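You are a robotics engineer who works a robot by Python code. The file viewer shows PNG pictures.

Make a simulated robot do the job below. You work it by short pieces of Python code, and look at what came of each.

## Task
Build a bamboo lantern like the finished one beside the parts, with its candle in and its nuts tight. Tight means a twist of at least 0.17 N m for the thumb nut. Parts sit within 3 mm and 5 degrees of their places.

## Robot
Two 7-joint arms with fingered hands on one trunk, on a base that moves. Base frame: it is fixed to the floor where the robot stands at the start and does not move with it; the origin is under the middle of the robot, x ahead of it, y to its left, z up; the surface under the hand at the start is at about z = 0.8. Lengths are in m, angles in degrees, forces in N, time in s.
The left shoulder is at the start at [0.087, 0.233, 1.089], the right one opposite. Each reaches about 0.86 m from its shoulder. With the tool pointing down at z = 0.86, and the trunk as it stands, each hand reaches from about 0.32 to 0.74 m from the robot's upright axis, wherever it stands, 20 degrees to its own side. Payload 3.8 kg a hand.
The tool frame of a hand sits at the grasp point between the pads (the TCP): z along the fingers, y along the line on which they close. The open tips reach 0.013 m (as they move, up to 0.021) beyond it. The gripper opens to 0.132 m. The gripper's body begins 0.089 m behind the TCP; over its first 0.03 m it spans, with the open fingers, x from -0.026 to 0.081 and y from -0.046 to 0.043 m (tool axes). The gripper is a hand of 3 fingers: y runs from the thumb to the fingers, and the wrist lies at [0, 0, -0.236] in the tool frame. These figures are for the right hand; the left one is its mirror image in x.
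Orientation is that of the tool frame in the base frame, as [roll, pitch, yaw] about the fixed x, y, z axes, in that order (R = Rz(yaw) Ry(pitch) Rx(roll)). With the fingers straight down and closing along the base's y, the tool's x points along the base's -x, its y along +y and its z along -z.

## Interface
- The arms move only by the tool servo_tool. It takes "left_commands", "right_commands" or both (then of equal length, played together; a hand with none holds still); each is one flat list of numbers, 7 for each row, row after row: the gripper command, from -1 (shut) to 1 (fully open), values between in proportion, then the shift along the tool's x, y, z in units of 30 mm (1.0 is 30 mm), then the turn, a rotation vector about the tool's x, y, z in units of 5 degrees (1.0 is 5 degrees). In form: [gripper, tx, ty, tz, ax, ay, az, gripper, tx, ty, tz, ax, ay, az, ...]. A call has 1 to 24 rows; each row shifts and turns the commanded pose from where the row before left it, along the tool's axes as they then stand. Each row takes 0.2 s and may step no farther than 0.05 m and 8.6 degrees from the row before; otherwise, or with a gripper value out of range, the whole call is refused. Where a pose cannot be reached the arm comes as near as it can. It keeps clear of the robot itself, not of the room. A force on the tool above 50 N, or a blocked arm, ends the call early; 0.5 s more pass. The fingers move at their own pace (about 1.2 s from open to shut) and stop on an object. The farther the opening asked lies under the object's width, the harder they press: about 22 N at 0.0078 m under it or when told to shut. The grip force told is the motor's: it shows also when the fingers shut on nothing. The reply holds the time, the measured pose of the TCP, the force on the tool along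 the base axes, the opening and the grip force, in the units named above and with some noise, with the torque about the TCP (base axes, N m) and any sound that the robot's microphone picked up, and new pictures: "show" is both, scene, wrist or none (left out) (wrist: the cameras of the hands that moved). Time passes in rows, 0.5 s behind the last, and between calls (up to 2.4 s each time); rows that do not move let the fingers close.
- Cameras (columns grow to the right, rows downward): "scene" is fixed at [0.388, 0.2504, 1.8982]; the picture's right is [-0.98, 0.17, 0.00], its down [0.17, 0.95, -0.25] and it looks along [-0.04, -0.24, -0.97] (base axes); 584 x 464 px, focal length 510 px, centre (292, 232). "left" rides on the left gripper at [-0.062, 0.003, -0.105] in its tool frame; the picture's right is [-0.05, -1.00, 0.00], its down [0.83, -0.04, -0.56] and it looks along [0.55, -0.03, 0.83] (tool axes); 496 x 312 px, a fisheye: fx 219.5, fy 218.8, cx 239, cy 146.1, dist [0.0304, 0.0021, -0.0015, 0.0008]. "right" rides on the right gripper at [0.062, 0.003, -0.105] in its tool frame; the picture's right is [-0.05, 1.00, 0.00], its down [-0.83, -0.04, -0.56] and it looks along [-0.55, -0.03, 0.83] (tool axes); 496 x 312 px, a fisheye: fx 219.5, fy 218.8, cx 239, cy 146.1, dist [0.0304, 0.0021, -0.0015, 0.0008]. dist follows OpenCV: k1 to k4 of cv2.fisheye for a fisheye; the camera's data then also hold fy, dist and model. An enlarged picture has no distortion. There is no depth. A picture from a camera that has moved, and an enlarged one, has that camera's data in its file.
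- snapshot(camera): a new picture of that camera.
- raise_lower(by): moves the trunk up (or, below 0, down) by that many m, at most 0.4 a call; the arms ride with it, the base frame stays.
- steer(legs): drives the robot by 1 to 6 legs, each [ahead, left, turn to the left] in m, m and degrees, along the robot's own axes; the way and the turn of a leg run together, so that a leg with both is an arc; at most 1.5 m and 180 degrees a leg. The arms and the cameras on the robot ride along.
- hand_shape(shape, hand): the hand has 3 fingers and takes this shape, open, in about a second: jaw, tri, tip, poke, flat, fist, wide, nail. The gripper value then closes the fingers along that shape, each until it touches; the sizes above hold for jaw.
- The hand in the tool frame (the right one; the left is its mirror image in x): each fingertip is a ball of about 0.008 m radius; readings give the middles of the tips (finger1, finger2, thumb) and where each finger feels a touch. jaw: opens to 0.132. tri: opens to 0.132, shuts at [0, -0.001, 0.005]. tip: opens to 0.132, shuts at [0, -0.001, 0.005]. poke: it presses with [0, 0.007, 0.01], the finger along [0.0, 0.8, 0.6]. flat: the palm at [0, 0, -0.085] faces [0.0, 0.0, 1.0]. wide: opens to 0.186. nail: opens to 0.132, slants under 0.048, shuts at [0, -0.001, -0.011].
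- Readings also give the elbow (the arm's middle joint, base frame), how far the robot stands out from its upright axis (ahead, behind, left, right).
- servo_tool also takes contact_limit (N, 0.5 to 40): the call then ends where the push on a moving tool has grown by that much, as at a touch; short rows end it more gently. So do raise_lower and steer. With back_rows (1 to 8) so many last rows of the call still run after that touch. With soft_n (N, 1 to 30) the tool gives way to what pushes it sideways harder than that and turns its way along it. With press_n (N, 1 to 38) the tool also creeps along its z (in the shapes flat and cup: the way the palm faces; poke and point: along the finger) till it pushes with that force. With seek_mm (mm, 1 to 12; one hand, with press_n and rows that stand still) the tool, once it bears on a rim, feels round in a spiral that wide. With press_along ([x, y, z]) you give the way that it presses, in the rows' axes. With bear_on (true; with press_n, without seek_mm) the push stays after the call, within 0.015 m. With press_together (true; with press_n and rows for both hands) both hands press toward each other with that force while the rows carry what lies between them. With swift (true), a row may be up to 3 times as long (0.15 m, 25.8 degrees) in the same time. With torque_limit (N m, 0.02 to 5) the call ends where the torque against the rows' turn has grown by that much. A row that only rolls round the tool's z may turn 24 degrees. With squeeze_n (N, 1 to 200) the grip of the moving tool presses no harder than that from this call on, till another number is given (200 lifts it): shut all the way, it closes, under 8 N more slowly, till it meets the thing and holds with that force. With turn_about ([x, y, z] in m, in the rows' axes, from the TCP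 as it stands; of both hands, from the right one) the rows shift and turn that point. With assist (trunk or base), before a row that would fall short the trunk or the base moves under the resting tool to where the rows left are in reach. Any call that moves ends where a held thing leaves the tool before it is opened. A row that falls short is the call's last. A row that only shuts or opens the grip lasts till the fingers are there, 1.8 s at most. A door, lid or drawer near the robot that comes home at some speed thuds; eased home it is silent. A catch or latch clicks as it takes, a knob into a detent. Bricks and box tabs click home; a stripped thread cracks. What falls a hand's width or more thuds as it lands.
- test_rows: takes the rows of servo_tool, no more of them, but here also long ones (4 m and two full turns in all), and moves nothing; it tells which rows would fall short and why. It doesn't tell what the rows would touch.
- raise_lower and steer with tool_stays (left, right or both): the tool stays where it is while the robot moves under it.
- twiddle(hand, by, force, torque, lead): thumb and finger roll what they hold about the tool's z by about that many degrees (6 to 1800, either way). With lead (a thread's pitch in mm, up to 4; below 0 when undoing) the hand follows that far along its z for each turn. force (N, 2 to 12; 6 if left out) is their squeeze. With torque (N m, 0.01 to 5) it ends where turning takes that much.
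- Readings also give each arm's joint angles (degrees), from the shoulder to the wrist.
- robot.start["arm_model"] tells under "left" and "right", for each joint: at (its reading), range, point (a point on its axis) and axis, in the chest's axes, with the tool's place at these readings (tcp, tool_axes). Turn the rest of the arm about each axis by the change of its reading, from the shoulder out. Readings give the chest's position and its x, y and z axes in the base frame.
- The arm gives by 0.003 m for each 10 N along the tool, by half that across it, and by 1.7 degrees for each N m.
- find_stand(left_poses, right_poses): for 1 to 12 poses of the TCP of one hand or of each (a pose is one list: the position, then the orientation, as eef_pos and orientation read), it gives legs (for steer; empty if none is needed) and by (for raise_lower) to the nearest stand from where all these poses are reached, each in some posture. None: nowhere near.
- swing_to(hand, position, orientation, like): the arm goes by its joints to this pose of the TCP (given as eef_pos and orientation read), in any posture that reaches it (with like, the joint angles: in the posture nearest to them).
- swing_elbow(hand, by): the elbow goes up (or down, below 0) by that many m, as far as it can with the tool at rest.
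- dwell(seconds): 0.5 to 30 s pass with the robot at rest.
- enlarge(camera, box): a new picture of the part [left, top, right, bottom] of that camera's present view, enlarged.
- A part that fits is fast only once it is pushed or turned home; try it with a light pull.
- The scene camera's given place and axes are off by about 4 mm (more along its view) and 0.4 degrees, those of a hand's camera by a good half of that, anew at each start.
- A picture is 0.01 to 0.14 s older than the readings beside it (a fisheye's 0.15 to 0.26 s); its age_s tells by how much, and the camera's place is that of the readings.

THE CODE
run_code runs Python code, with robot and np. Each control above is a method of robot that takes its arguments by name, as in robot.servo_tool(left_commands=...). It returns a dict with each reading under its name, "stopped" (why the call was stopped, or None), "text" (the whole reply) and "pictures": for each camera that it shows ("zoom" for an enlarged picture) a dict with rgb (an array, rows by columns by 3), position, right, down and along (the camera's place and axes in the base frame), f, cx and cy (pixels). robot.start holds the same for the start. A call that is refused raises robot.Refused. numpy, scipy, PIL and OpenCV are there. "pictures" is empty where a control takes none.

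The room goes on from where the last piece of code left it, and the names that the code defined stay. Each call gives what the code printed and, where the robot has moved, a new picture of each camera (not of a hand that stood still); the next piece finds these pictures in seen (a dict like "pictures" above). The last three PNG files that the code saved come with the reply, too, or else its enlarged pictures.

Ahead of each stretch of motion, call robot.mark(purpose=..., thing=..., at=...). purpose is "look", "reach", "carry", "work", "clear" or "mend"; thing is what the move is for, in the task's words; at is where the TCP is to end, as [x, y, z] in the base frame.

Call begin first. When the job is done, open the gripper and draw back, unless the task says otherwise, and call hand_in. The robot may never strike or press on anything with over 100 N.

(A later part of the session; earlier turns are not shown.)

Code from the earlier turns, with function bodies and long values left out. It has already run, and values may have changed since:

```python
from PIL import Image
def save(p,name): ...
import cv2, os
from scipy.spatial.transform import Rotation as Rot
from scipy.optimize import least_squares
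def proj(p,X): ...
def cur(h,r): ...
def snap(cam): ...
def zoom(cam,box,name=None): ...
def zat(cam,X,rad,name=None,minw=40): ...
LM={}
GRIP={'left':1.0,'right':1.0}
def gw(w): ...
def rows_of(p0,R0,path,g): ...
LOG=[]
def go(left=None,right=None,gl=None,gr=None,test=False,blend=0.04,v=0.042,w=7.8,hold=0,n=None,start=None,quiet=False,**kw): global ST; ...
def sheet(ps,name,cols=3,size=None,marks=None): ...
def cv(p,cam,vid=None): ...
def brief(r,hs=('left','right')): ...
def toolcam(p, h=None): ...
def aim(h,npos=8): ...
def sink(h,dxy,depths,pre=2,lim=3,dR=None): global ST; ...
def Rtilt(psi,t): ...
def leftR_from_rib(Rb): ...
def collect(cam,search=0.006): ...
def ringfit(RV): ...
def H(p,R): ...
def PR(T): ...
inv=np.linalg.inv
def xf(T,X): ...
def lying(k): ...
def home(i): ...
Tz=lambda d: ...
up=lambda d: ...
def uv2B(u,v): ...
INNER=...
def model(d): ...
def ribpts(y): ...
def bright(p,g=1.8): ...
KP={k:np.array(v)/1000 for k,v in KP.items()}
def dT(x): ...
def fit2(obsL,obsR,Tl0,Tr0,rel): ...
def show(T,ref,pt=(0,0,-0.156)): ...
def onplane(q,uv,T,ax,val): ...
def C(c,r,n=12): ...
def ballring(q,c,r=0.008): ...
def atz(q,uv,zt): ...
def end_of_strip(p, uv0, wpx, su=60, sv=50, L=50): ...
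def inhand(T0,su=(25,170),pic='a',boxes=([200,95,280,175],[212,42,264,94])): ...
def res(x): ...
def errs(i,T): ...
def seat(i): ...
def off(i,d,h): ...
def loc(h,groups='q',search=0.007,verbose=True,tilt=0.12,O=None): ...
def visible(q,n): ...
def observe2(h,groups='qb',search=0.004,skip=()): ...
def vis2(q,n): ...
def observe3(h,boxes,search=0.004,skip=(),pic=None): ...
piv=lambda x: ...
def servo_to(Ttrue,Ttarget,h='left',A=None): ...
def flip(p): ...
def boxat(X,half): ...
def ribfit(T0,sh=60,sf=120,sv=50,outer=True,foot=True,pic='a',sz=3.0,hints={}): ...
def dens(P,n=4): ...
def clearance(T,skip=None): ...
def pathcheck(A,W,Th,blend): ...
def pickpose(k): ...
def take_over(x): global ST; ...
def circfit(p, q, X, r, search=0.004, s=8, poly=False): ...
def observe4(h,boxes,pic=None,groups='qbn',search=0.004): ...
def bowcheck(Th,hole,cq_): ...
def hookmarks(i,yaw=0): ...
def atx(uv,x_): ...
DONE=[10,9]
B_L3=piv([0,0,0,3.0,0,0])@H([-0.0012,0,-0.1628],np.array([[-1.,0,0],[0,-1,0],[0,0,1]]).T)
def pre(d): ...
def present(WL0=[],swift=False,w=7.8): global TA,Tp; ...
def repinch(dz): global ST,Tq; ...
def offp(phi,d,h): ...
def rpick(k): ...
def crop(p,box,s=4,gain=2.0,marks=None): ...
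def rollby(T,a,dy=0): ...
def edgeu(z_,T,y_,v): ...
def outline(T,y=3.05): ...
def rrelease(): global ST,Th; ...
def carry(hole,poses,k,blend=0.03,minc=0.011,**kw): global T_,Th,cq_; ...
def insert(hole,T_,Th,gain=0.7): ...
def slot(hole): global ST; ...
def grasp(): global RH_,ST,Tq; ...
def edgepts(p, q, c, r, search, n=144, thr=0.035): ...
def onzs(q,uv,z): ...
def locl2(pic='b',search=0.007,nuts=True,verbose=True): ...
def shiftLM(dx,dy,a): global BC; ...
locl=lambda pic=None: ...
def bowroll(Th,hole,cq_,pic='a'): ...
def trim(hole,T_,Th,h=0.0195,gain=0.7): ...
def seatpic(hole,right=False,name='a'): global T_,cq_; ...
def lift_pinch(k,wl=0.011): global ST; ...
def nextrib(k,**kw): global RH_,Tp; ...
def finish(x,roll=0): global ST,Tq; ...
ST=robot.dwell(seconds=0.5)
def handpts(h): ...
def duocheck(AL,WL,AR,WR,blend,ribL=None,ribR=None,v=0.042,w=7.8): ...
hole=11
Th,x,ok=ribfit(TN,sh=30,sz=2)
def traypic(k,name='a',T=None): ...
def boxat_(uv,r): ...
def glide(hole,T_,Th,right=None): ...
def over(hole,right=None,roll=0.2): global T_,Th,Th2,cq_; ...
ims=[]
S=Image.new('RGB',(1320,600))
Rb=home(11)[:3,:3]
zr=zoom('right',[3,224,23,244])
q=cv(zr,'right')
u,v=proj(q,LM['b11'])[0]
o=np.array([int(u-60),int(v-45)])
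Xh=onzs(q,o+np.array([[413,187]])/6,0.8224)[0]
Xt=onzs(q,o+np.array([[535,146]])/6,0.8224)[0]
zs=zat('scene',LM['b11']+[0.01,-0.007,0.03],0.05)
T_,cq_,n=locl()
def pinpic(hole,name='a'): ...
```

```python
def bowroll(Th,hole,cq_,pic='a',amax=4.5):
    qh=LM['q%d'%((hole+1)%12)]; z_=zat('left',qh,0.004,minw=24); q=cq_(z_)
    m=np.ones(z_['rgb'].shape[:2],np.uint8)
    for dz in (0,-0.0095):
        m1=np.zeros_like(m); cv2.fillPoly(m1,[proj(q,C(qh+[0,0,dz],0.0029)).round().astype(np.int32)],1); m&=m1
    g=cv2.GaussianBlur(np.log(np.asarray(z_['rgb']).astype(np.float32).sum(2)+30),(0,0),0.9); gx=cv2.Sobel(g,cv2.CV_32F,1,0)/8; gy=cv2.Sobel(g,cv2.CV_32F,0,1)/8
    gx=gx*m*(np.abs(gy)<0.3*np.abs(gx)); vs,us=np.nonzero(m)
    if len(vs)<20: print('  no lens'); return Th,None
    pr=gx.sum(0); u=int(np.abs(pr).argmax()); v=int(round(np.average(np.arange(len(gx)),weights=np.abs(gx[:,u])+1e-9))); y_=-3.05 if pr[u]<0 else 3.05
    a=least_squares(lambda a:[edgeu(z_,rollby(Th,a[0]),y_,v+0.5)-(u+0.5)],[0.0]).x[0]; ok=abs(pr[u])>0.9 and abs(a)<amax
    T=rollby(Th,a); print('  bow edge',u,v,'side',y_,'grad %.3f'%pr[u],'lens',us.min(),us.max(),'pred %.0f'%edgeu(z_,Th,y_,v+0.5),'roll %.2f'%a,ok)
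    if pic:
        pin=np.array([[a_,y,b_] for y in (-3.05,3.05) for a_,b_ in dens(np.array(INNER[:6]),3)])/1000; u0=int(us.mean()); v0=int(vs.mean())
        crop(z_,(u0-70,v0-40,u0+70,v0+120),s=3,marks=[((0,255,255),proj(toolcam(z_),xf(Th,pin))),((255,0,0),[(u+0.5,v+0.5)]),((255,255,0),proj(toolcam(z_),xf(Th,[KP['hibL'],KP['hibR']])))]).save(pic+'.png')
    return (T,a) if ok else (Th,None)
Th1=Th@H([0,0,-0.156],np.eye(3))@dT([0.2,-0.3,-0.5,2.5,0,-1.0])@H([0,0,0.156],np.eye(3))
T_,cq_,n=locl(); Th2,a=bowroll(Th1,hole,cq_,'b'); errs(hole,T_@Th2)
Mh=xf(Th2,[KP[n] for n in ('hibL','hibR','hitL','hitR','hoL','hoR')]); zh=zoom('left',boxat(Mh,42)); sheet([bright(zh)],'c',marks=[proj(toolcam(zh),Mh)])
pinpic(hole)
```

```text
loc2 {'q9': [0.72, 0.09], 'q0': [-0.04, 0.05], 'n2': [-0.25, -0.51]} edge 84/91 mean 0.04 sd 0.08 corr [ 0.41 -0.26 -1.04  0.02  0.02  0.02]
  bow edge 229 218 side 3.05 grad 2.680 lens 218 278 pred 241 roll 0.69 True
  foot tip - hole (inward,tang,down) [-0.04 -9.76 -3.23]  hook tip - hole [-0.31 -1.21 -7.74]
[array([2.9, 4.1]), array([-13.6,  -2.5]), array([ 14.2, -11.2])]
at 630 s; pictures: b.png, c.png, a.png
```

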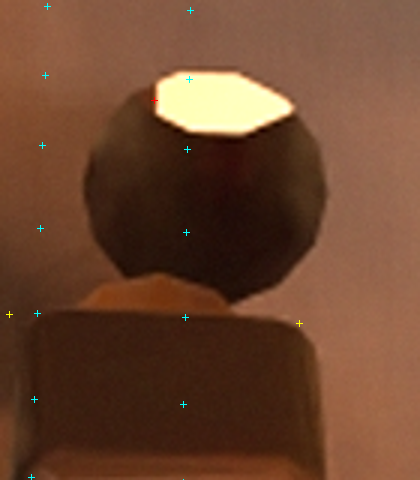

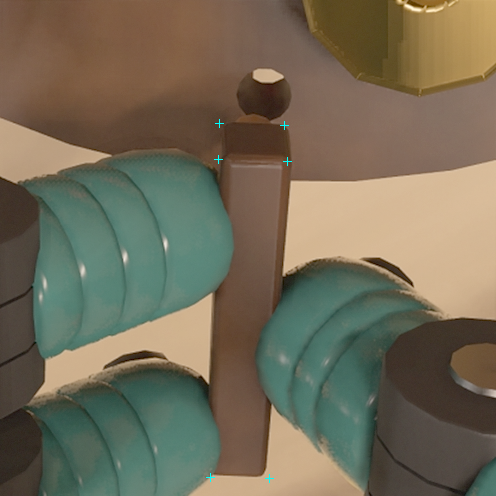

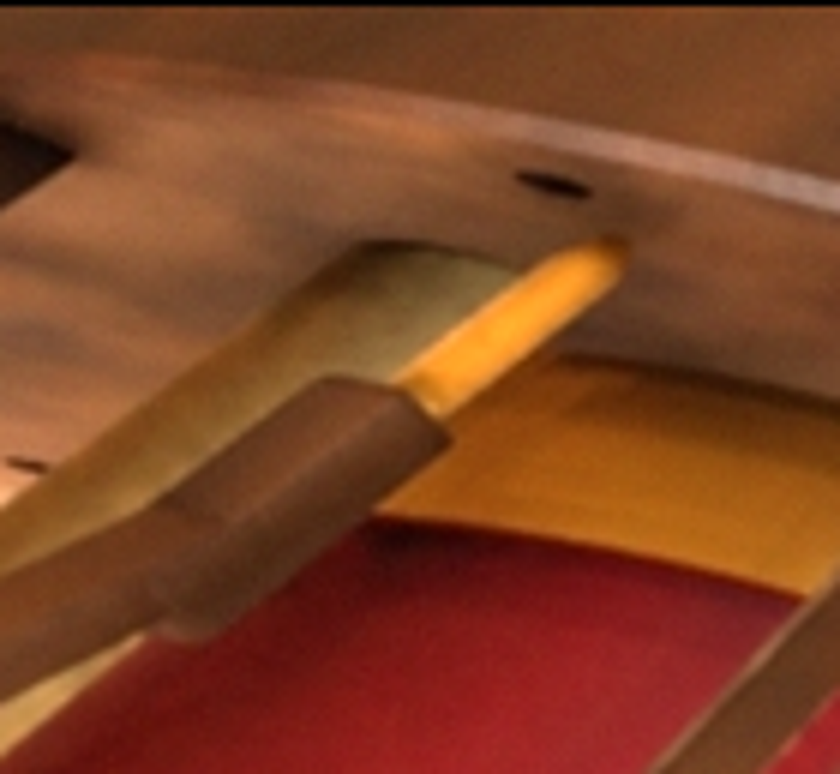

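```python
Th1=Th2@H([0,0,-0.156],np.eye(3))@dT([0,0.1,0,0,-0.3,0.7])@H([0,0,0.156],np.eye(3))
Th,a=bowroll(Th1,hole,cq_,None); errs(hole,T_@Th)
A=H(*aim('left',8)); B=servo_to(T_,off(hole,0,0.019)@inv(Th),A=A)[1]
go(left=[PR(B)],start={'left':PR(A)},n=4,hold=2,quiet=True); brief(ST,['left'])
T_,cq_,n=locl(); errs(hole,T_@Th); Th2,a=bowroll(Th,hole,cq_,'b'); errs(hole,T_@Th2); pinpic(hole)
```

```text
bow edge 230 218 side 3.05 grad 2.744 lens 218 278 pred 228 roll -0.13 True
  foot tip - hole (inward,tang,down) [-0.93 -9.25 -3.21]  hook tip - hole [-0.38 -0.9  -7.65]
L [0.3476, 0.1737, 1.0041] [179.8, -0.1, -34.4] F [-0.26, 0.05, -0.19] T [-0.03, 0.01, 0.04] w 0.0028 gf 10.0 q [121, 94, -76, 105, -71, 99, 96]
   ! None ['left_touch: [[-0.0123, 0.0023, 0.0049], [0.0111, 0.0018, 0.0043], [0.0, -0.0039, 0.0035]]']
  loc2 {'q9': [0.75, 0.09], 'q0': [-0.07, 0.07], 'n2': [-0.3, -0.47]} edge 90/94 mean 0.03 sd 0.11 corr [ 0.3  -0.22 -2.39  0.01  0.03  0.01]
  foot tip - hole (inward,tang,down) [-0.35 -0.17 -4.24]  hook tip - hole [-0.12 -0.35 -8.92]
  bow edge 265 224 side 3.05 grad 4.102 lens 219 279 pred 248 roll -1.02 True
  foot tip - hole (inward,tang,down) [-0.33  2.87 -4.27]  hook tip - hole [-0.12 -0.1  -8.92]
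[array([2.9, 4.1]), array([-13.6,  -2.5]), array([ 14.2, -11.2])]
at 632 s; pictures: scene, left, b.png, a.png
```

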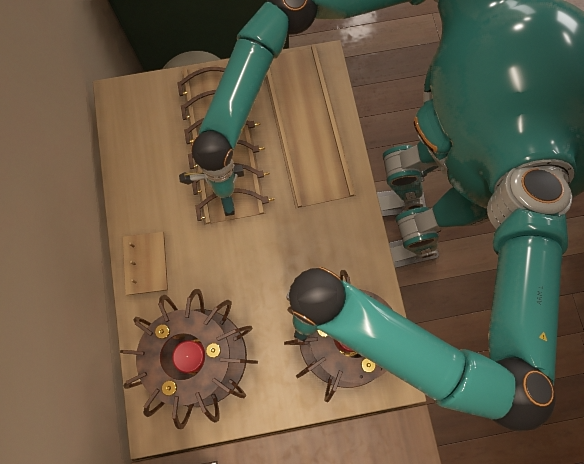

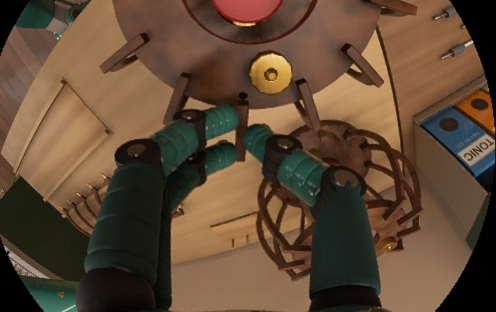

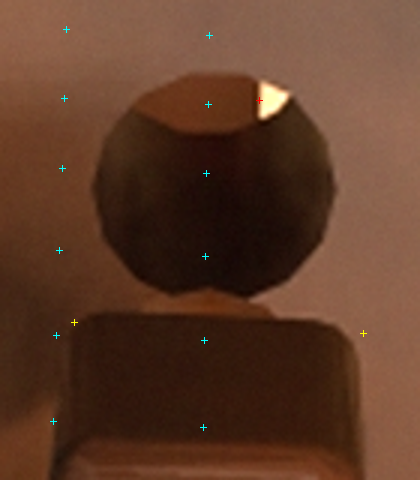

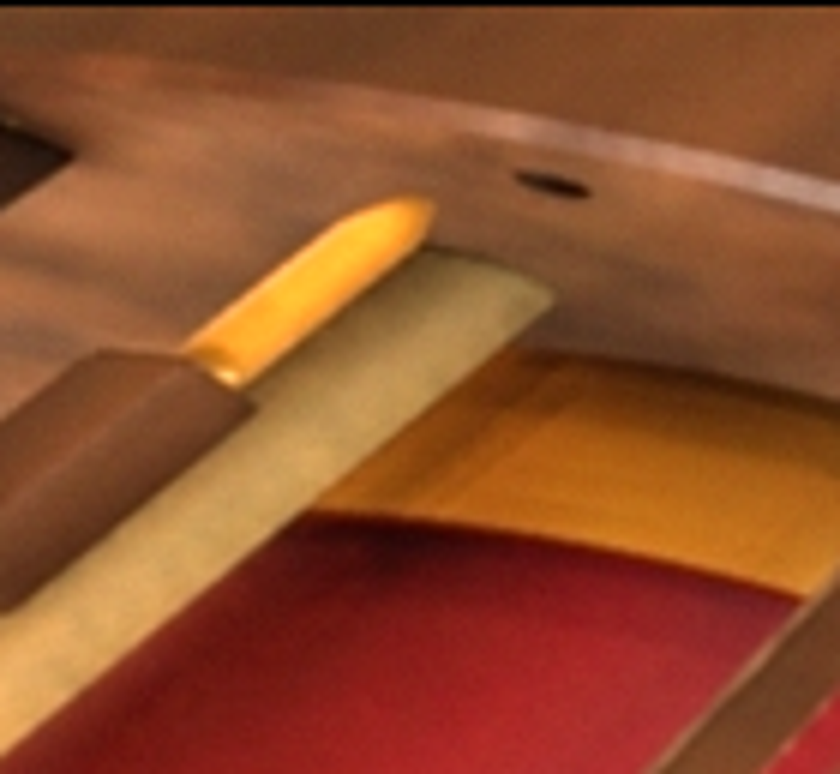

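```python
def pitchby(T,a): return T@H([0,0,-0.156],np.eye(3))@dT([0,0,0,0,a,0])@H([0,0,0.156],np.eye(3))
Th=pitchby(Th2,-1.8); errs(hole,T_@Th)
A=H(*aim('left',8)); B=servo_to(T_,off(hole,0,0.019)@inv(Th),A=A)[1]
go(left=[PR(B)],start={'left':PR(A)},n=5,hold=2,quiet=True); brief(ST,['left']); print(ST['left_fingertips'])
T_,cq_,n=locl(); errs(hole,T_@Th); Th2,a=bowroll(Th,hole,cq_,'b'); errs(hole,T_@Th2); pinpic(hole)
```

```text
foot tip - hole (inward,tang,down) [-5.7   2.9  -4.37]  hook tip - hole [-0.57 -0.09 -8.49]
L [0.3478, 0.1739, 1.0039] [179.0, 1.7, -34.8] F [-0.02, -0.04, 0.19] T [0.02, -0.02, 0.03] w 0.0032 gf 9.9 q [121, 92, -76, 103, -70, 101, 96]
   ! None ['left_touch: [[-0.0108, 0.0016, 0.0047], [0.0117, 0.0016, 0.0037], [0.0004, -0.0038, 0.0045]]']
[[-0.0116, 0.0083, 0.0049], [0.0116, 0.008, 0.0039], [0.0, -0.0103, 0.0037]]
  loc2 {'q9': [0.66, 0.1], 'q0': [-0.12, 0.09], 'n2': [-0.36, -0.42]} edge 93/95 mean 0.04 sd 0.08 corr [ 0.68 -0.73 -1.89  0.02  0.03  0.11]
  foot tip - hole (inward,tang,down) [-0.12  0.97 -4.4 ]  hook tip - hole [ 0.2   0.01 -9.07]
  bow edge 253 221 side 3.05 grad 7.824 lens 217 280 pred 264 roll 0.62 True
  foot tip - hole (inward,tang,down) [-0.11 -0.87 -4.4 ]  hook tip - hole [ 0.2  -0.14 -9.07]
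[array([2.9, 4.1]), array([-13.6,  -2.5]), array([ 14.2, -11.2])]
at 633 s; pictures: scene, b.png, a.png
```

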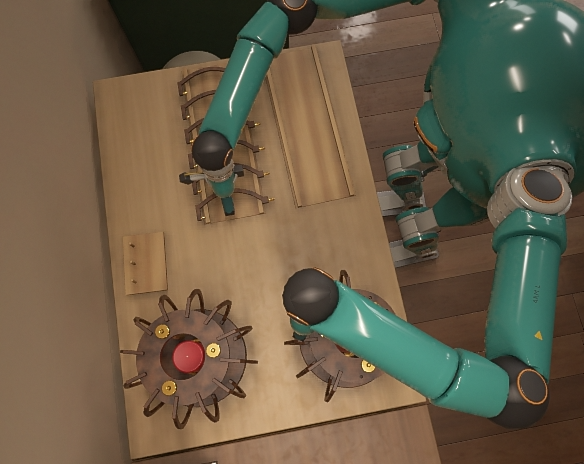

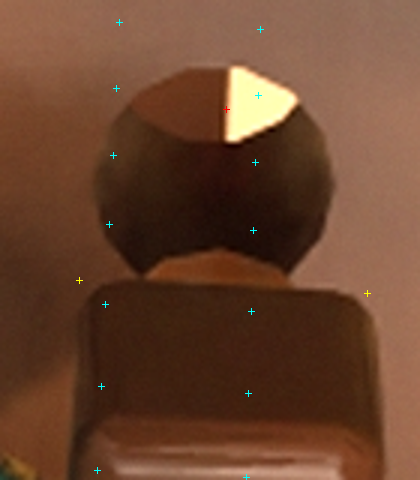

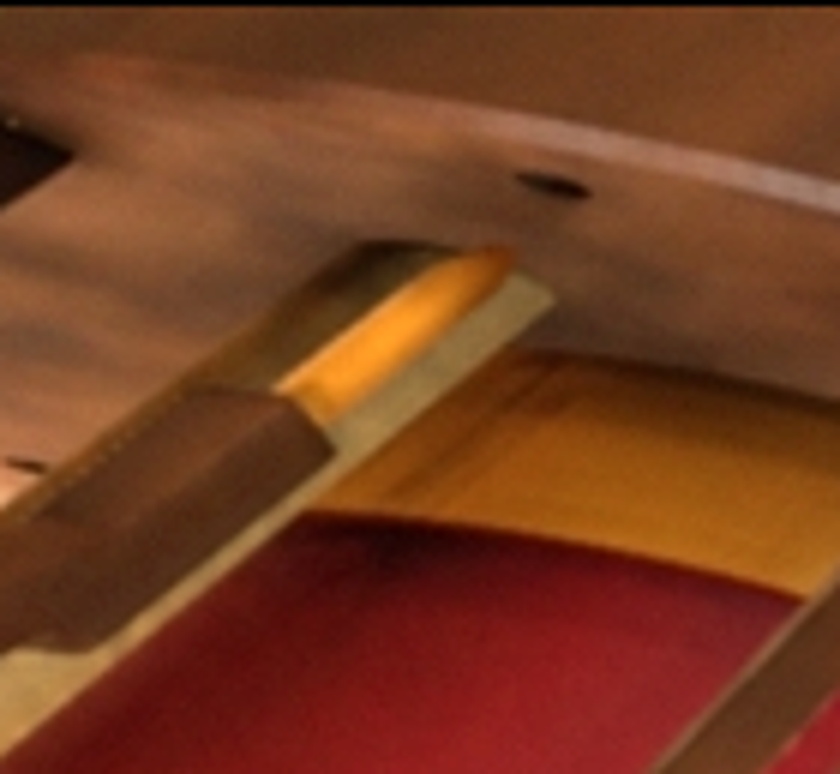

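```python
Th=pitchby(Th2,0.45)
robot.mark(purpose='carry',thing='rib',at=[float(c) for c in (seat(hole)@inv(Th))[:3,3]])
T_,cq_,f=insert(hole,T_,Th,gain=1.0)
if f[2]>0.009 and not ST['stopped']: slot(hole)
else: seatpic(hole)
pinpic(hole,'b')
```

```text
nail gap 14.9 to seat 19.5
  aim [0.3485 0.174  1.0031]
L [0.3502, 0.1746, 0.9982] [178.9, 2.1, -34.8] F [-0.4, 0.0, 1.3] T [-0.03, 0.0, 0.0] w 0.0038 gf 9.9 q [121, 92, -76, 103, -70, 100, 96]
   ! stopped in row 5 (left hand): the force on the tool changed by as much as was asked; the commanded pose now lies on the row's line, as far along as the tool got ['left_touch: [[-0.0116, 0.0019, 0.0056], [0.0119, 0.0025, 0.0043], [0.0002, -0.0035, 0.0037]]', "stopped in row 5 (left hand): the force on the tool changed by as much as was asked; the commanded pose now lies on the row's line, as far along as the tool got"]
   [[-0.0116, 0.0083, 0.0049], [0.0116, 0.008, 0.0039], [0.0, -0.0103, 0.0037]]
  loc2 {'q9': [0.6, 0.11], 'q0': [-0.08, 0.07], 'n2': [-0.28, -0.53]} edge 84/87 mean 0.04 sd 0.09 corr [ 1.03 -0.07 -2.36  0.01  0.03  0.05]
  foot tip - hole (inward,tang,down) [ 1.83 -0.63  0.75]  hook tip - hole [-0.44  0.88 -4.14]
[array([2.9, 4.1]), array([-13.6,  -2.5]), array([ 14.3, -11.2])]
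at 634 s; pictures: scene, left, a.png, b.png
```

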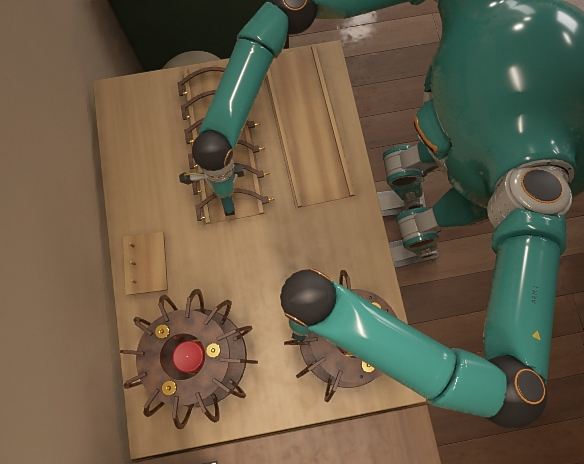

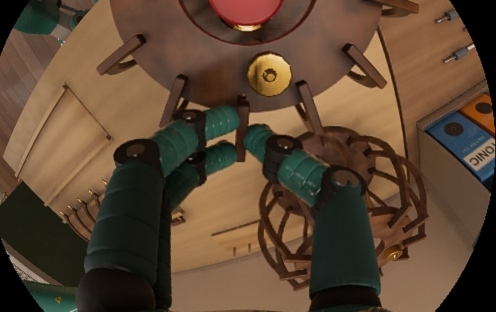

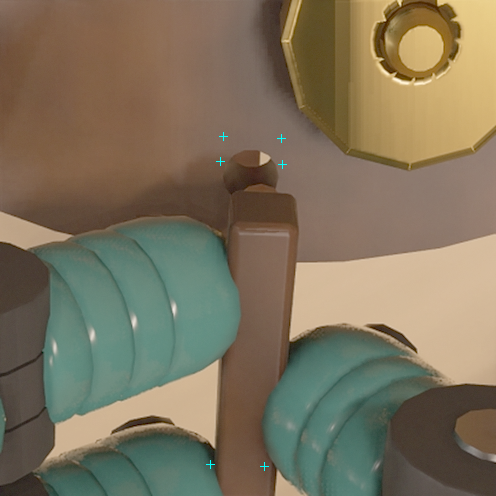

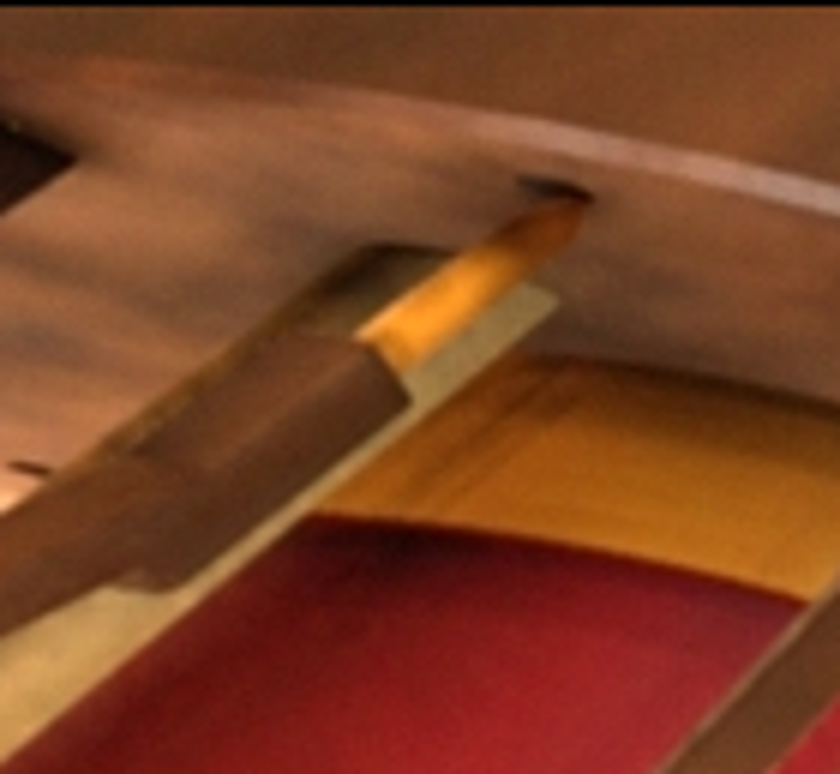

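```python
Th2,a=bowroll(Th,hole,cq_,None); f,hh=errs(hole,T_@Th2)
Th=pitchby(Th2,(2.4-f[0]*1000)/2.99); errs(hole,T_@Th)
A=H(*aim('left',8)); print('aim-true deg',np.degrees(home(hole)[:3,:3].T@Rot.from_matrix(A[:3,:3]@cur('left',ST)[1].T).as_rotvec()).round(2))
robot.mark(purpose='mend',thing='rib',at=[0.349,0.174,1.001])
B=servo_to(T_,off(hole,0,0.017)@inv(Th),A=A)[1]; B[:2,3]=A[:2,3]+0.6*(B[:2,3]-A[:2,3])
go(left=[(A[:3,3]+[0,0,0.002],A[:3,:3]),PR(B)],start={'left':PR(A)},n=4,blend=0.001,hold=2,quiet=True); brief(ST,['left'])
T_,cq_,n=locl(); errs(hole,T_@Th); Th2,a=bowroll(Th,hole,cq_,'b'); errs(hole,T_@Th2); pinpic(hole)
A=H(*aim('left',8)); print('aim-true deg',np.degrees(home(hole)[:3,:3].T@Rot.from_matrix(A[:3,:3]@cur('left',ST)[1].T).as_rotvec()).round(2))
```

```text
bow edge 258 225 side 3.05 grad 7.322 lens 213 277 pred 262 roll 0.23 True
  foot tip - hole (inward,tang,down) [ 1.84 -1.31  0.76]  hook tip - hole [-0.45  0.83 -4.13]
  foot tip - hole (inward,tang,down) [ 2.4  -1.31  0.75]  hook tip - hole [-0.4   0.83 -4.18]
aim-true deg [ 0.21 -0.17  0.15]
L [0.3488, 0.1727, 1.002] [179.5, 0.9, -34.8] F [0.29, -0.03, 0.27] T [0.03, -0.01, -0.02] w 0.004 gf 9.9 q [121, 93, -76, 104, -71, 100, 96]
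   ! None ['left_touch: [[-0.0113, 0.001, 0.0049], [0.0107, 0.002, 0.0035], [-0.0007, -0.0042, 0.0038]]']
  loc2 {'q9': [0.62, 0.11], 'q0': [-0.13, 0.1], 'n2': [-0.28, -0.49]} edge 85/90 mean 0.02 sd 0.08 corr [ 0.76 -0.48 -0.65  0.02  0.04  0.06]
  foot tip - hole (inward,tang,down) [-0.93 -1.09 -1.82]  hook tip - hole [-0.27 -0.57 -6.46]
  bow edge 247 212 side 3.05 grad 7.652 lens 214 275 pred 241 roll -0.36 True
  foot tip - hole (inward,tang,down) [-0.94 -0.02 -1.82]  hook tip - hole [-0.27 -0.48 -6.46]
[array([2.9, 4.1]), array([-13.6,  -2.5]), array([ 14.2, -11.2])]
aim-true deg [ 0.02  0.03 -0.01]
at 636 s; pictures: scene, b.png, a.png
```

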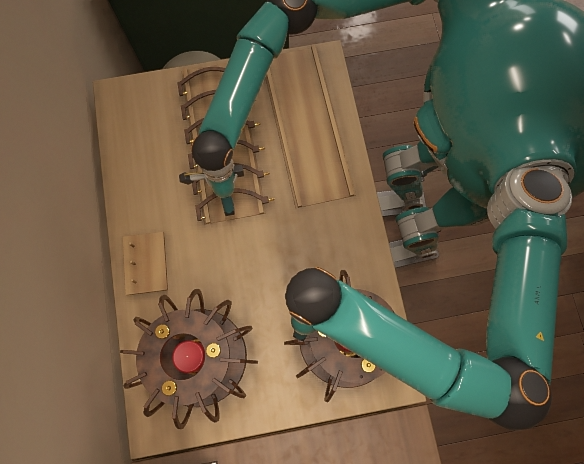

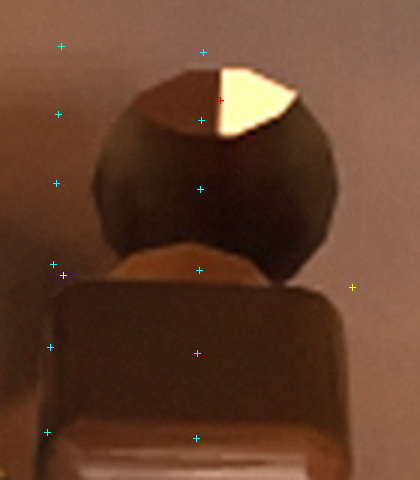

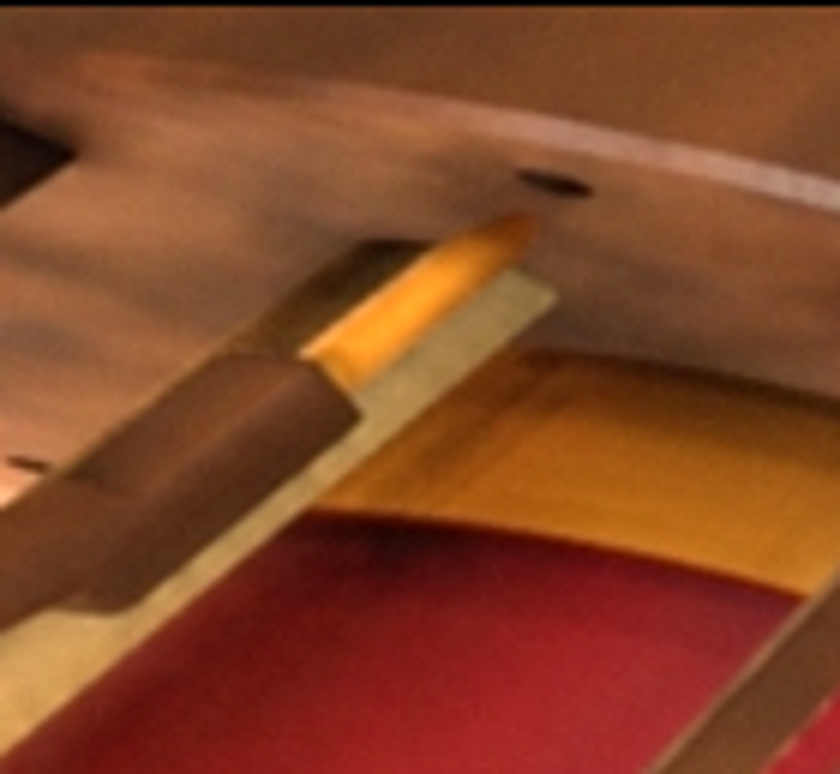

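```python
Th=pitchby(rollby(Th2,0.15),0.35)
robot.mark(purpose='carry',thing='rib',at=[float(c) for c in (seat(hole)@inv(Th))[:3,3]])
T_,cq_,f=insert(hole,T_,Th,gain=1.0)
if f[2]>0.009 and not ST['stopped']: slot(hole)
else: seatpic(hole)
pinpic(hole,'b')
```

```text
nail gap 12.2 to seat 16.9
  aim [0.349  0.1736 1.001 ]
L [0.3488, 0.1742, 0.9888] [179.5, 0.9, -34.8] F [-0.3, -0.7, 0.0] T [-0.03, 0.03, 0.01] w 0.004 gf 10.1 q [119, 93, -76, 105, -71, 98, 96]
   ! None ['left_touch: [[-0.0113, 0.0019, 0.0052], [0.0112, 0.0019, 0.0038], [-0.0005, -0.0041, 0.0046]]']
   [[-0.0116, 0.0083, 0.0049], [0.0116, 0.008, 0.0039], [0.0, -0.0103, 0.0037]]
  loc2 {'q9': [0.21, 0.18], 'q0': [-0.23, 0.06], 'n2': [-0.5, -0.37]} edge 57/59 mean 0.05 sd 0.13 corr [ 0.63 -0.44  1.85 -0.02  0.05  0.02]
  foot tip - hole (inward,tang,down) [0.63 0.88 7.53]  hook tip - hole [0.2  0.67 2.79]
[array([2.9, 4.1]), array([-13.6,  -2.5]), array([ 14.2, -11.2])]
at 637 s; pictures: scene, left, a.png, b.png
```

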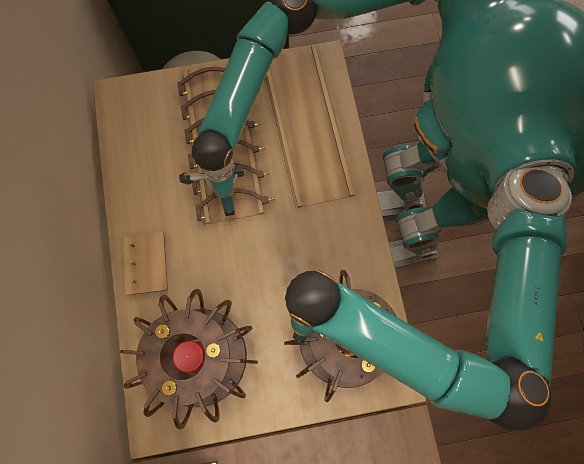

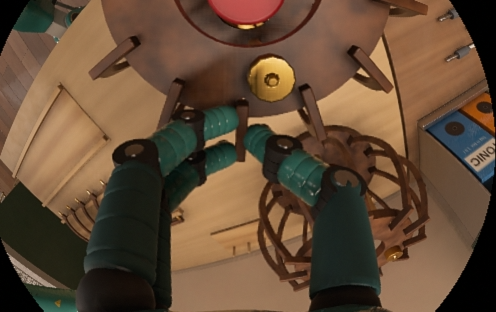

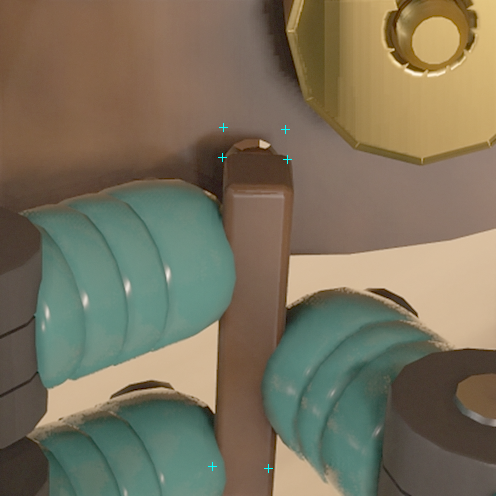

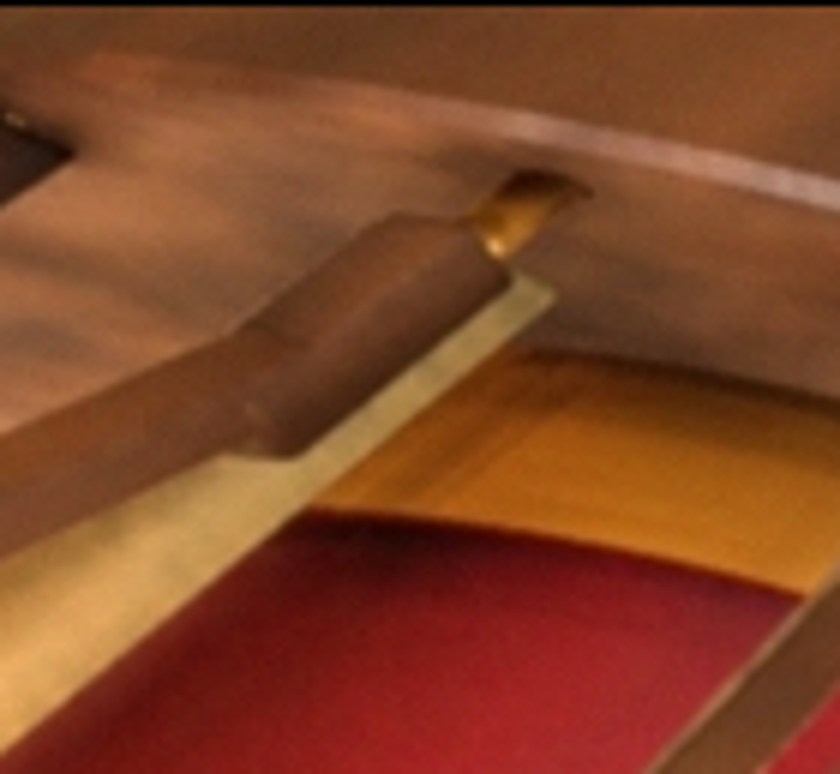

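```python
T_,cq_,n=locl(); f,hh=errs(hole,T_@Th); nail=(xf(T_,[[-0.012,0.008,0.0135]])[0,2]-0.9746)*1000; print(nail)
if nail>1.2:
    sink('left',home(hole)[:2,:2]@[0,-0.3],[nail*0.5,nail-0.3],pre=0,lim=2.5)
slot(hole); pinpic(hole,'b')
```

```text
loc2 {'q9': [0.22, 0.17], 'q0': [-0.24, 0.06], 'n2': [-0.5, -0.36]} edge 57/59 mean 0.05 sd 0.13 corr [ 0.62 -0.43  1.84 -0.02  0.05  0.03]
  foot tip - hole (inward,tang,down) [0.64 0.9  7.54]  hook tip - hole [0.21 0.68 2.79]
2.8098108728659144
  aim [0.349  0.1741 0.9892]
L [0.3496, 0.174, 0.9868] [179.5, 0.9, -34.8] F [-0.4, -0.4, 0.8] T [-0.04, 0.0, -0.02] w 0.0034 gf 10.1 q [119, 93, -76, 105, -71, 98, 96]
   ! None ['left_touch: [[-0.0124, 0.0011, 0.0038], [0.0107, 0.0015, 0.004], [0.0005, -0.0041, 0.0035]]']
L [0.3495, 0.174, 0.9869] [179.5, 0.9, -34.8] F [-0.3, 0.03, -0.04] T [0.02, -0.02, 0.01] w 0.0066 gf 0.1 q [119, 93, -76, 105, -71, 98, 96]
[[-0.0122, 0.0098, 0.0044], [0.0119, 0.0088, 0.0045], [0.0, -0.0102, 0.0045]]
[array([2.9, 4.1]), array([-13.6,  -2.5]), array([ 14.2, -11.2])]
at 639 s; pictures: scene, a.png, b.png
```

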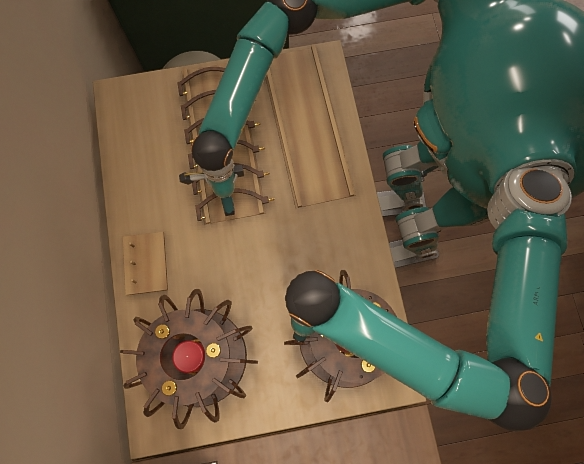

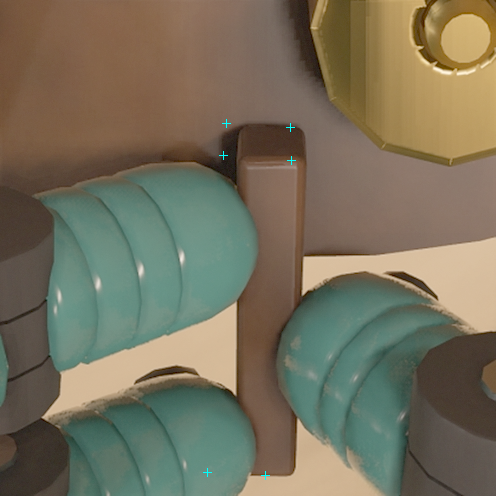

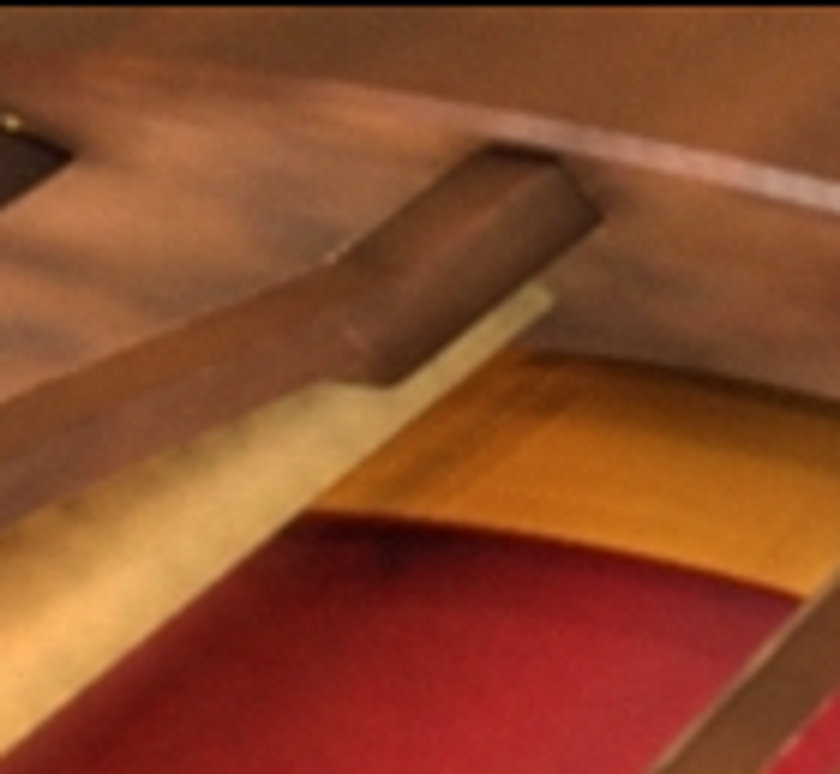

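```python
DONE.append(11)
def fixpose(i,z): 
    G=seat(i)@H([-0.010,0,0],np.eye(3))@B_L3; G[2,3]=z; return G
A=aim('left',4); G=fixpose(10,1.004)
robot.mark(purpose='mend',thing='first rib',at=[float(c) for c in fixpose(10,0.988)[:3,3]])
go(left=[(A[0]+[0,0,0.004],A[1]),(A[0]+[0,0,0.024],A[1]),PR(up(0.008)@G),PR(G)],gl=lambda u:gw(0.011 if u<1.7 else 0.018),start={'left':A},blend=0.008,v=0.016,hold=2)
def hookview(i,cq,cam='left',s=10):
    M=hookmarks(i); p0=cq(snap(cam)); uv=proj(p0,M); lo=uv.min(0)-14; hi=uv.max(0)+14; c=(lo+hi)/2; r=max(hi-lo)/2
    Hh,Ww=p0['rgb'].shape[:2]; bx=[max(0,c[0]-r),max(0,c[1]-r),min(Ww,c[0]+r),min(Hh,c[1]+r)]
    if bx[2]-bx[0]<10 or bx[3]-bx[1]<10: return None
    p=zoom(cam,bx); q=cq(p); xs=np.arange(26*s,-24*s,-1)/s/1000; ys=np.arange(-12*s,12*s+1)/s/1000; YY,XX=np.meshgrid(ys,xs)
    uv=proj(q,xf(seat(i),np.stack([XX.ravel(),YY.ravel(),np.full(XX.size,-0.1602)],1))).astype(np.float32)
    im=cv2.remap(np.asarray(bright(p,2)['rgb']).astype(np.uint8),uv[:,0].reshape(XX.shape)-0.5,uv[:,1].reshape(XX.shape)-0.5,cv2.INTER_CUBIC)
    mk=[]
    for yaw in (0,):
        for x_ in (18.5,7,-5,-16.6):
            for y_ in (-3.05,3.05): mk.append([(y_+12)*s,(26-x_)*s])
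    for yaw in (-5,5): mk.append([(12+30.75*np.sin(np.radians(yaw)))*s,(26+16.6+3)*s])
    return {'rgb':im},np.array(mk)
def hooksheet(ids,cq,name='a',cam='left'):
    V=[hookview(i,cq,cam) for i in ids]; print([i for i,v in zip(ids,V) if v]); V=[v for v in V if v]; sheet([v[0] for v in V],name,cols=6,marks=[v[1] for v in V])
T_,cq_,n=locl2(pic='b',search=0.005); hooksheet([8,9,10,11,0],cq_)
```

```text
L [0.3196, 0.1367, 1.0042] [177.3, 0.0, -64.0] F [-0.37, -0.15, -0.31] T [0.02, 0.0, 0.04] w 0.0173 gf 0.0 q [119, 92, -71, 111, -67, 100, 75]
   err left [ 0.8 -0.   0.2] [ 0.14 -0.12  0.06] rows 10
  loc2 {'q8': [0.36, 0.09], 'q9': [0.16, 0.2], 'n0': [0.68, -0.23], 'n2': [-0.36, -0.2]} edge 89/89 mean 0.05 sd 0.12 corr [-1.63  0.   -1.65  0.02 -0.04 -0.03]
[8, 9, 10, 11, 0]
at 641 s; pictures: scene, left, b.png, a.png
```

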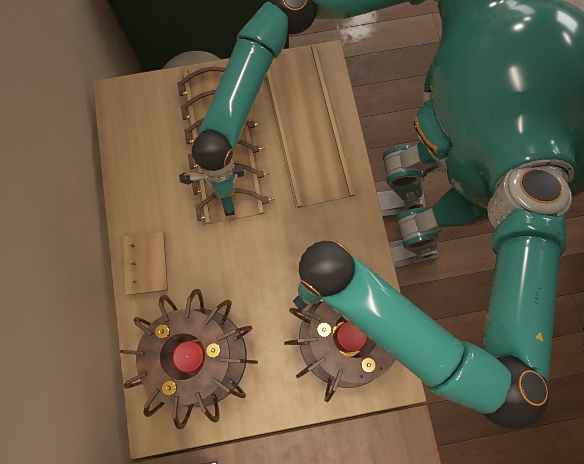

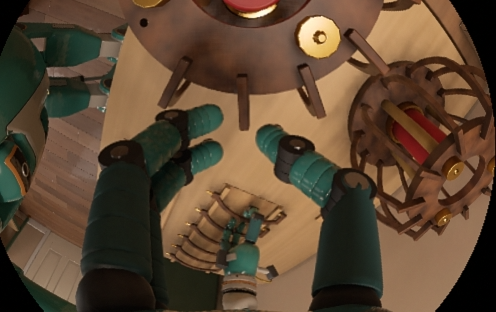

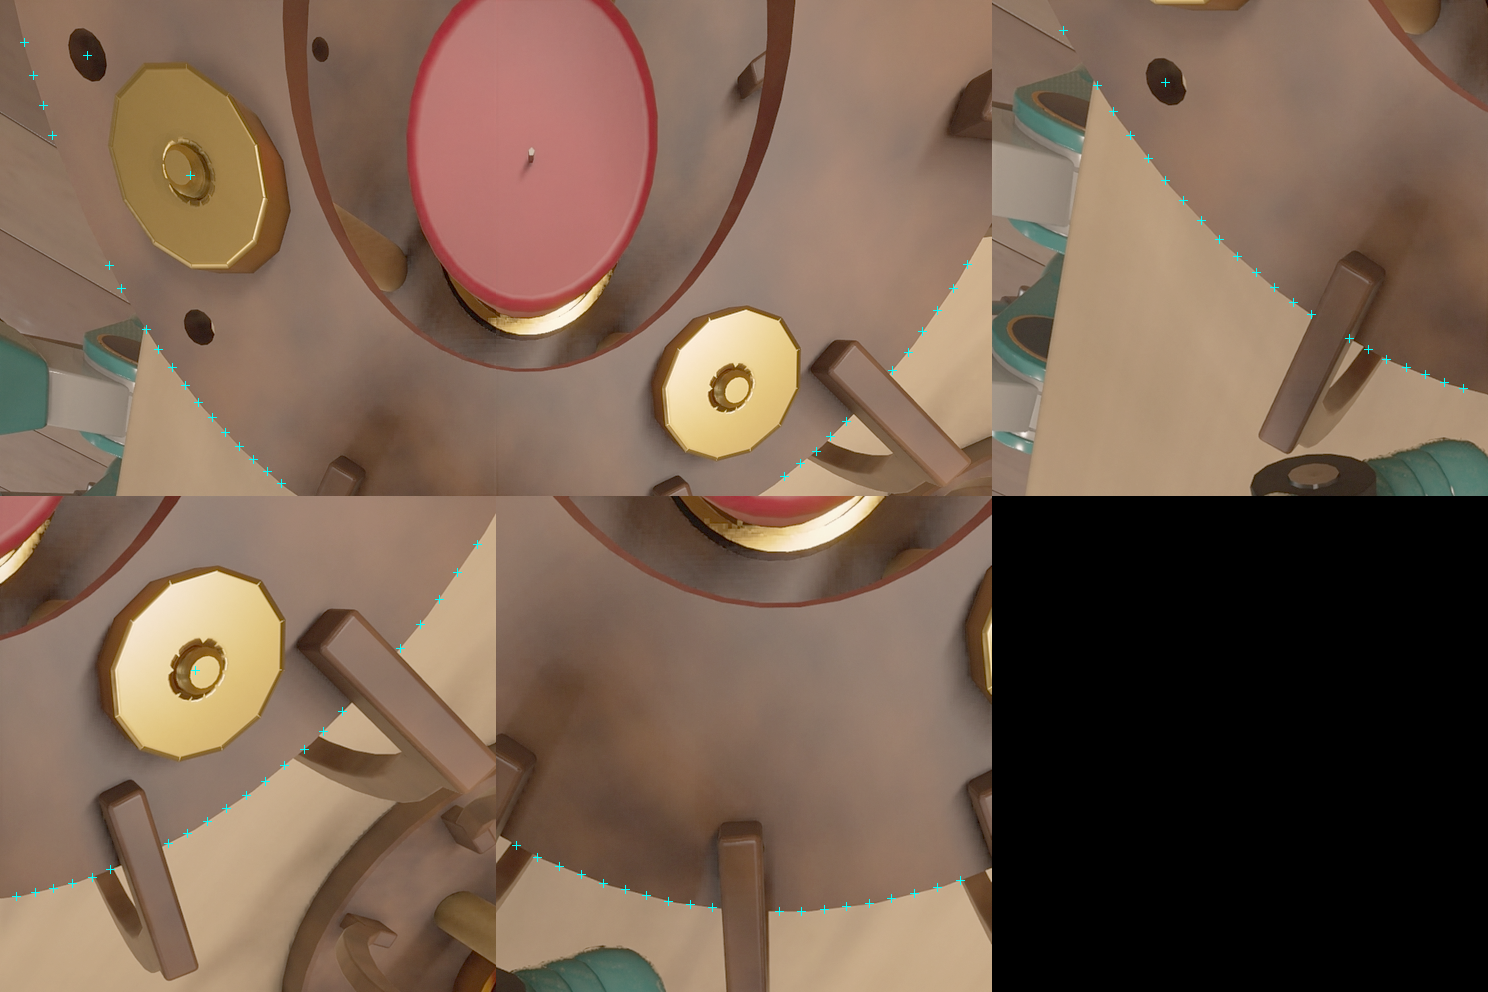

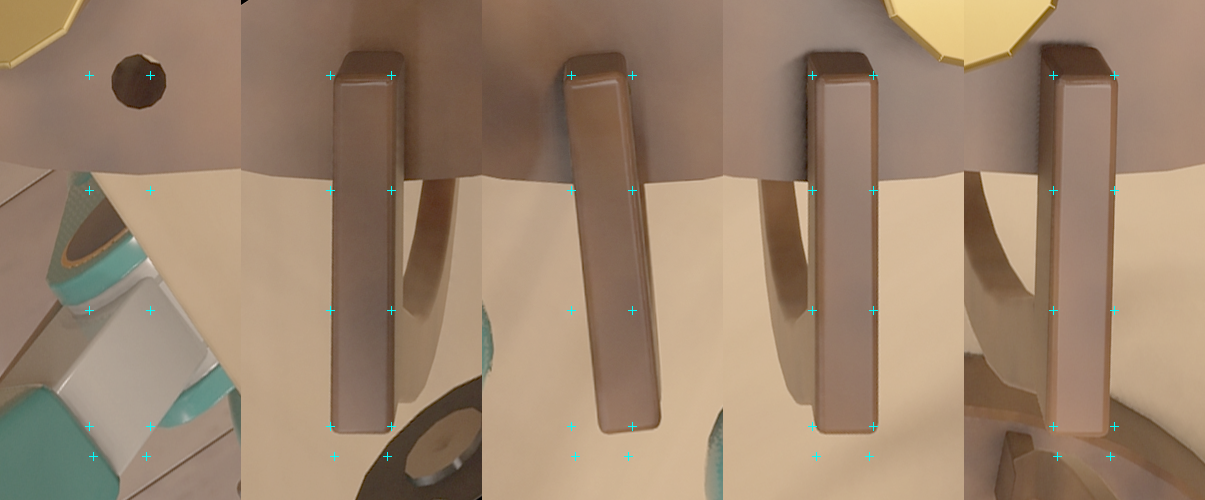

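```python
A=H(*aim('left',8)); B=servo_to(T_,fixpose(10,0.9885)@H([0,0.0005,0],np.eye(3)),A=A)[1]
rows=rows_of(*PR(A),[(A[:3,3]+(B[:3,3]-A[:3,3])*[min(1,2*s),min(1,2*s),s],B[:3,:3],0) for s in (0.15,0.4,0.7,0.9,1.0)],gw(0.018))
ST=robot.servo_tool(left_commands=sum(rows,[])+[gw(0.012),0,0,0,0,0,0]+[gw(0.007),0,0,0,0,0,0]*2,contact_limit=3); GRIP['left']=gw(0.007); LOG.append(ST['text']); brief(ST,['left']); print(ST['left_fingertips'])
T_,cq_,n=locl2(pic=None,search=0.005); hooksheet([9,10,11],cq_)
```

```text
L [0.3166, 0.1352, 0.9884] [176.9, 0.0, -63.9] F [0.04, -0.21, -0.2] T [-0.02, -0.02, 0.0] w 0.0067 gf 0.0 q [117, 93, -72, 112, -68, 98, 75]
[[-0.0114, 0.0107, 0.005], [0.0121, 0.011, 0.0047], [0.0003, -0.0123, 0.0041]]
  loc2 {'q9': [0.07, 0.4], 'n0': [0.65, -0.08], 'n2': [-0.39, -0.43]} edge 71/71 mean 0.02 sd 0.10 corr [ 1.16 -1.29 -0.61 -0.01 -0.02 -0.16]
[9, 10, 11]
at 644 s; pictures: scene, left, a.png
```

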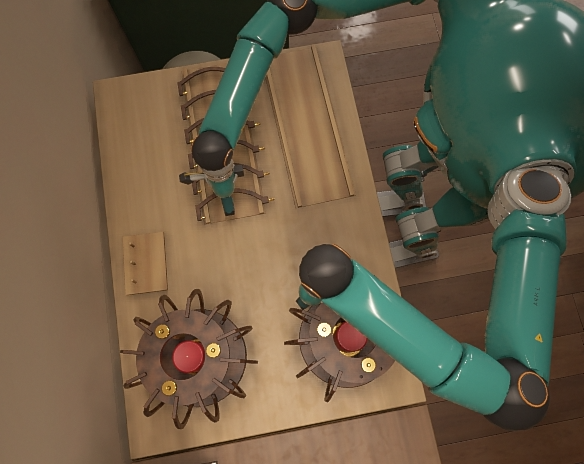

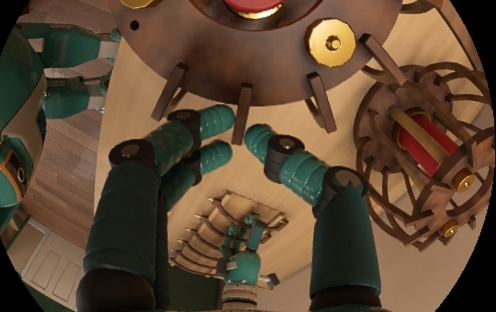

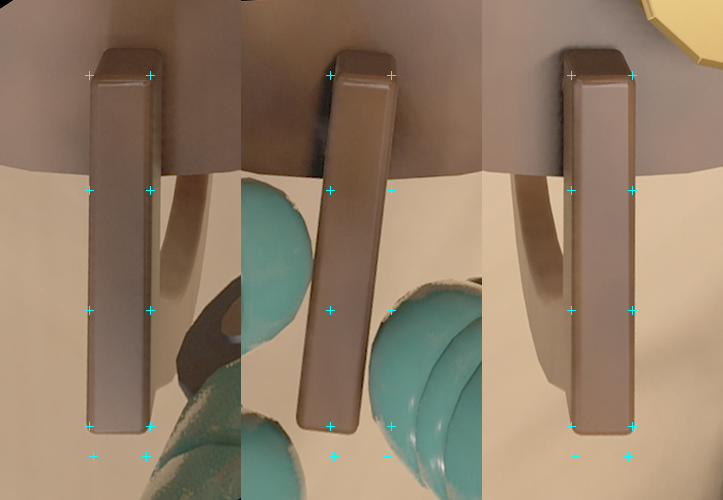

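```python
def nudge(i,dt,di=0):
    global ST,T_,cq_
    A=aim('left',8); d=home(i)[:3,:3]@[di/1000,dt/1000,0]; print('aim-read',(home(i)[:3,:3].T@(A[0]-cur('left',ST)[0])*1000).round(1))
    rows=rows_of(*A,[(A[0]+d*s,A[1],0) for s in (0.5,1,1)],GRIP['left'])
    ST=robot.servo_tool(left_commands=sum(rows,[])); LOG.append(ST['text']); brief(ST,['left'])
    T_,cq_,n=locl2(pic=None,search=0.005); hooksheet([(i-1)%12,i,(i+1)%12],cq_)
nudge(10,1.4)
```

```text
aim-read [1.2 1.2 0.1]
L [0.3186, 0.138, 0.9898] [176.9, 0.0, -63.9] F [0.7, -0.2, 0.3] T [-0.02, -0.01, 0.0] w 0.0075 gf 0.1 q [117, 93, -72, 112, -68, 98, 74]
  loc2 {'q9': [0.07, 0.38], 'n0': [0.65, -0.09], 'n2': [-0.39, -0.39]} edge 73/73 mean 0.02 sd 0.10 corr [-0.6  -2.53 -1.24 -0.01 -0.02 -0.24]
[9, 10, 11]
at 645 s; pictures: scene, a.png
```

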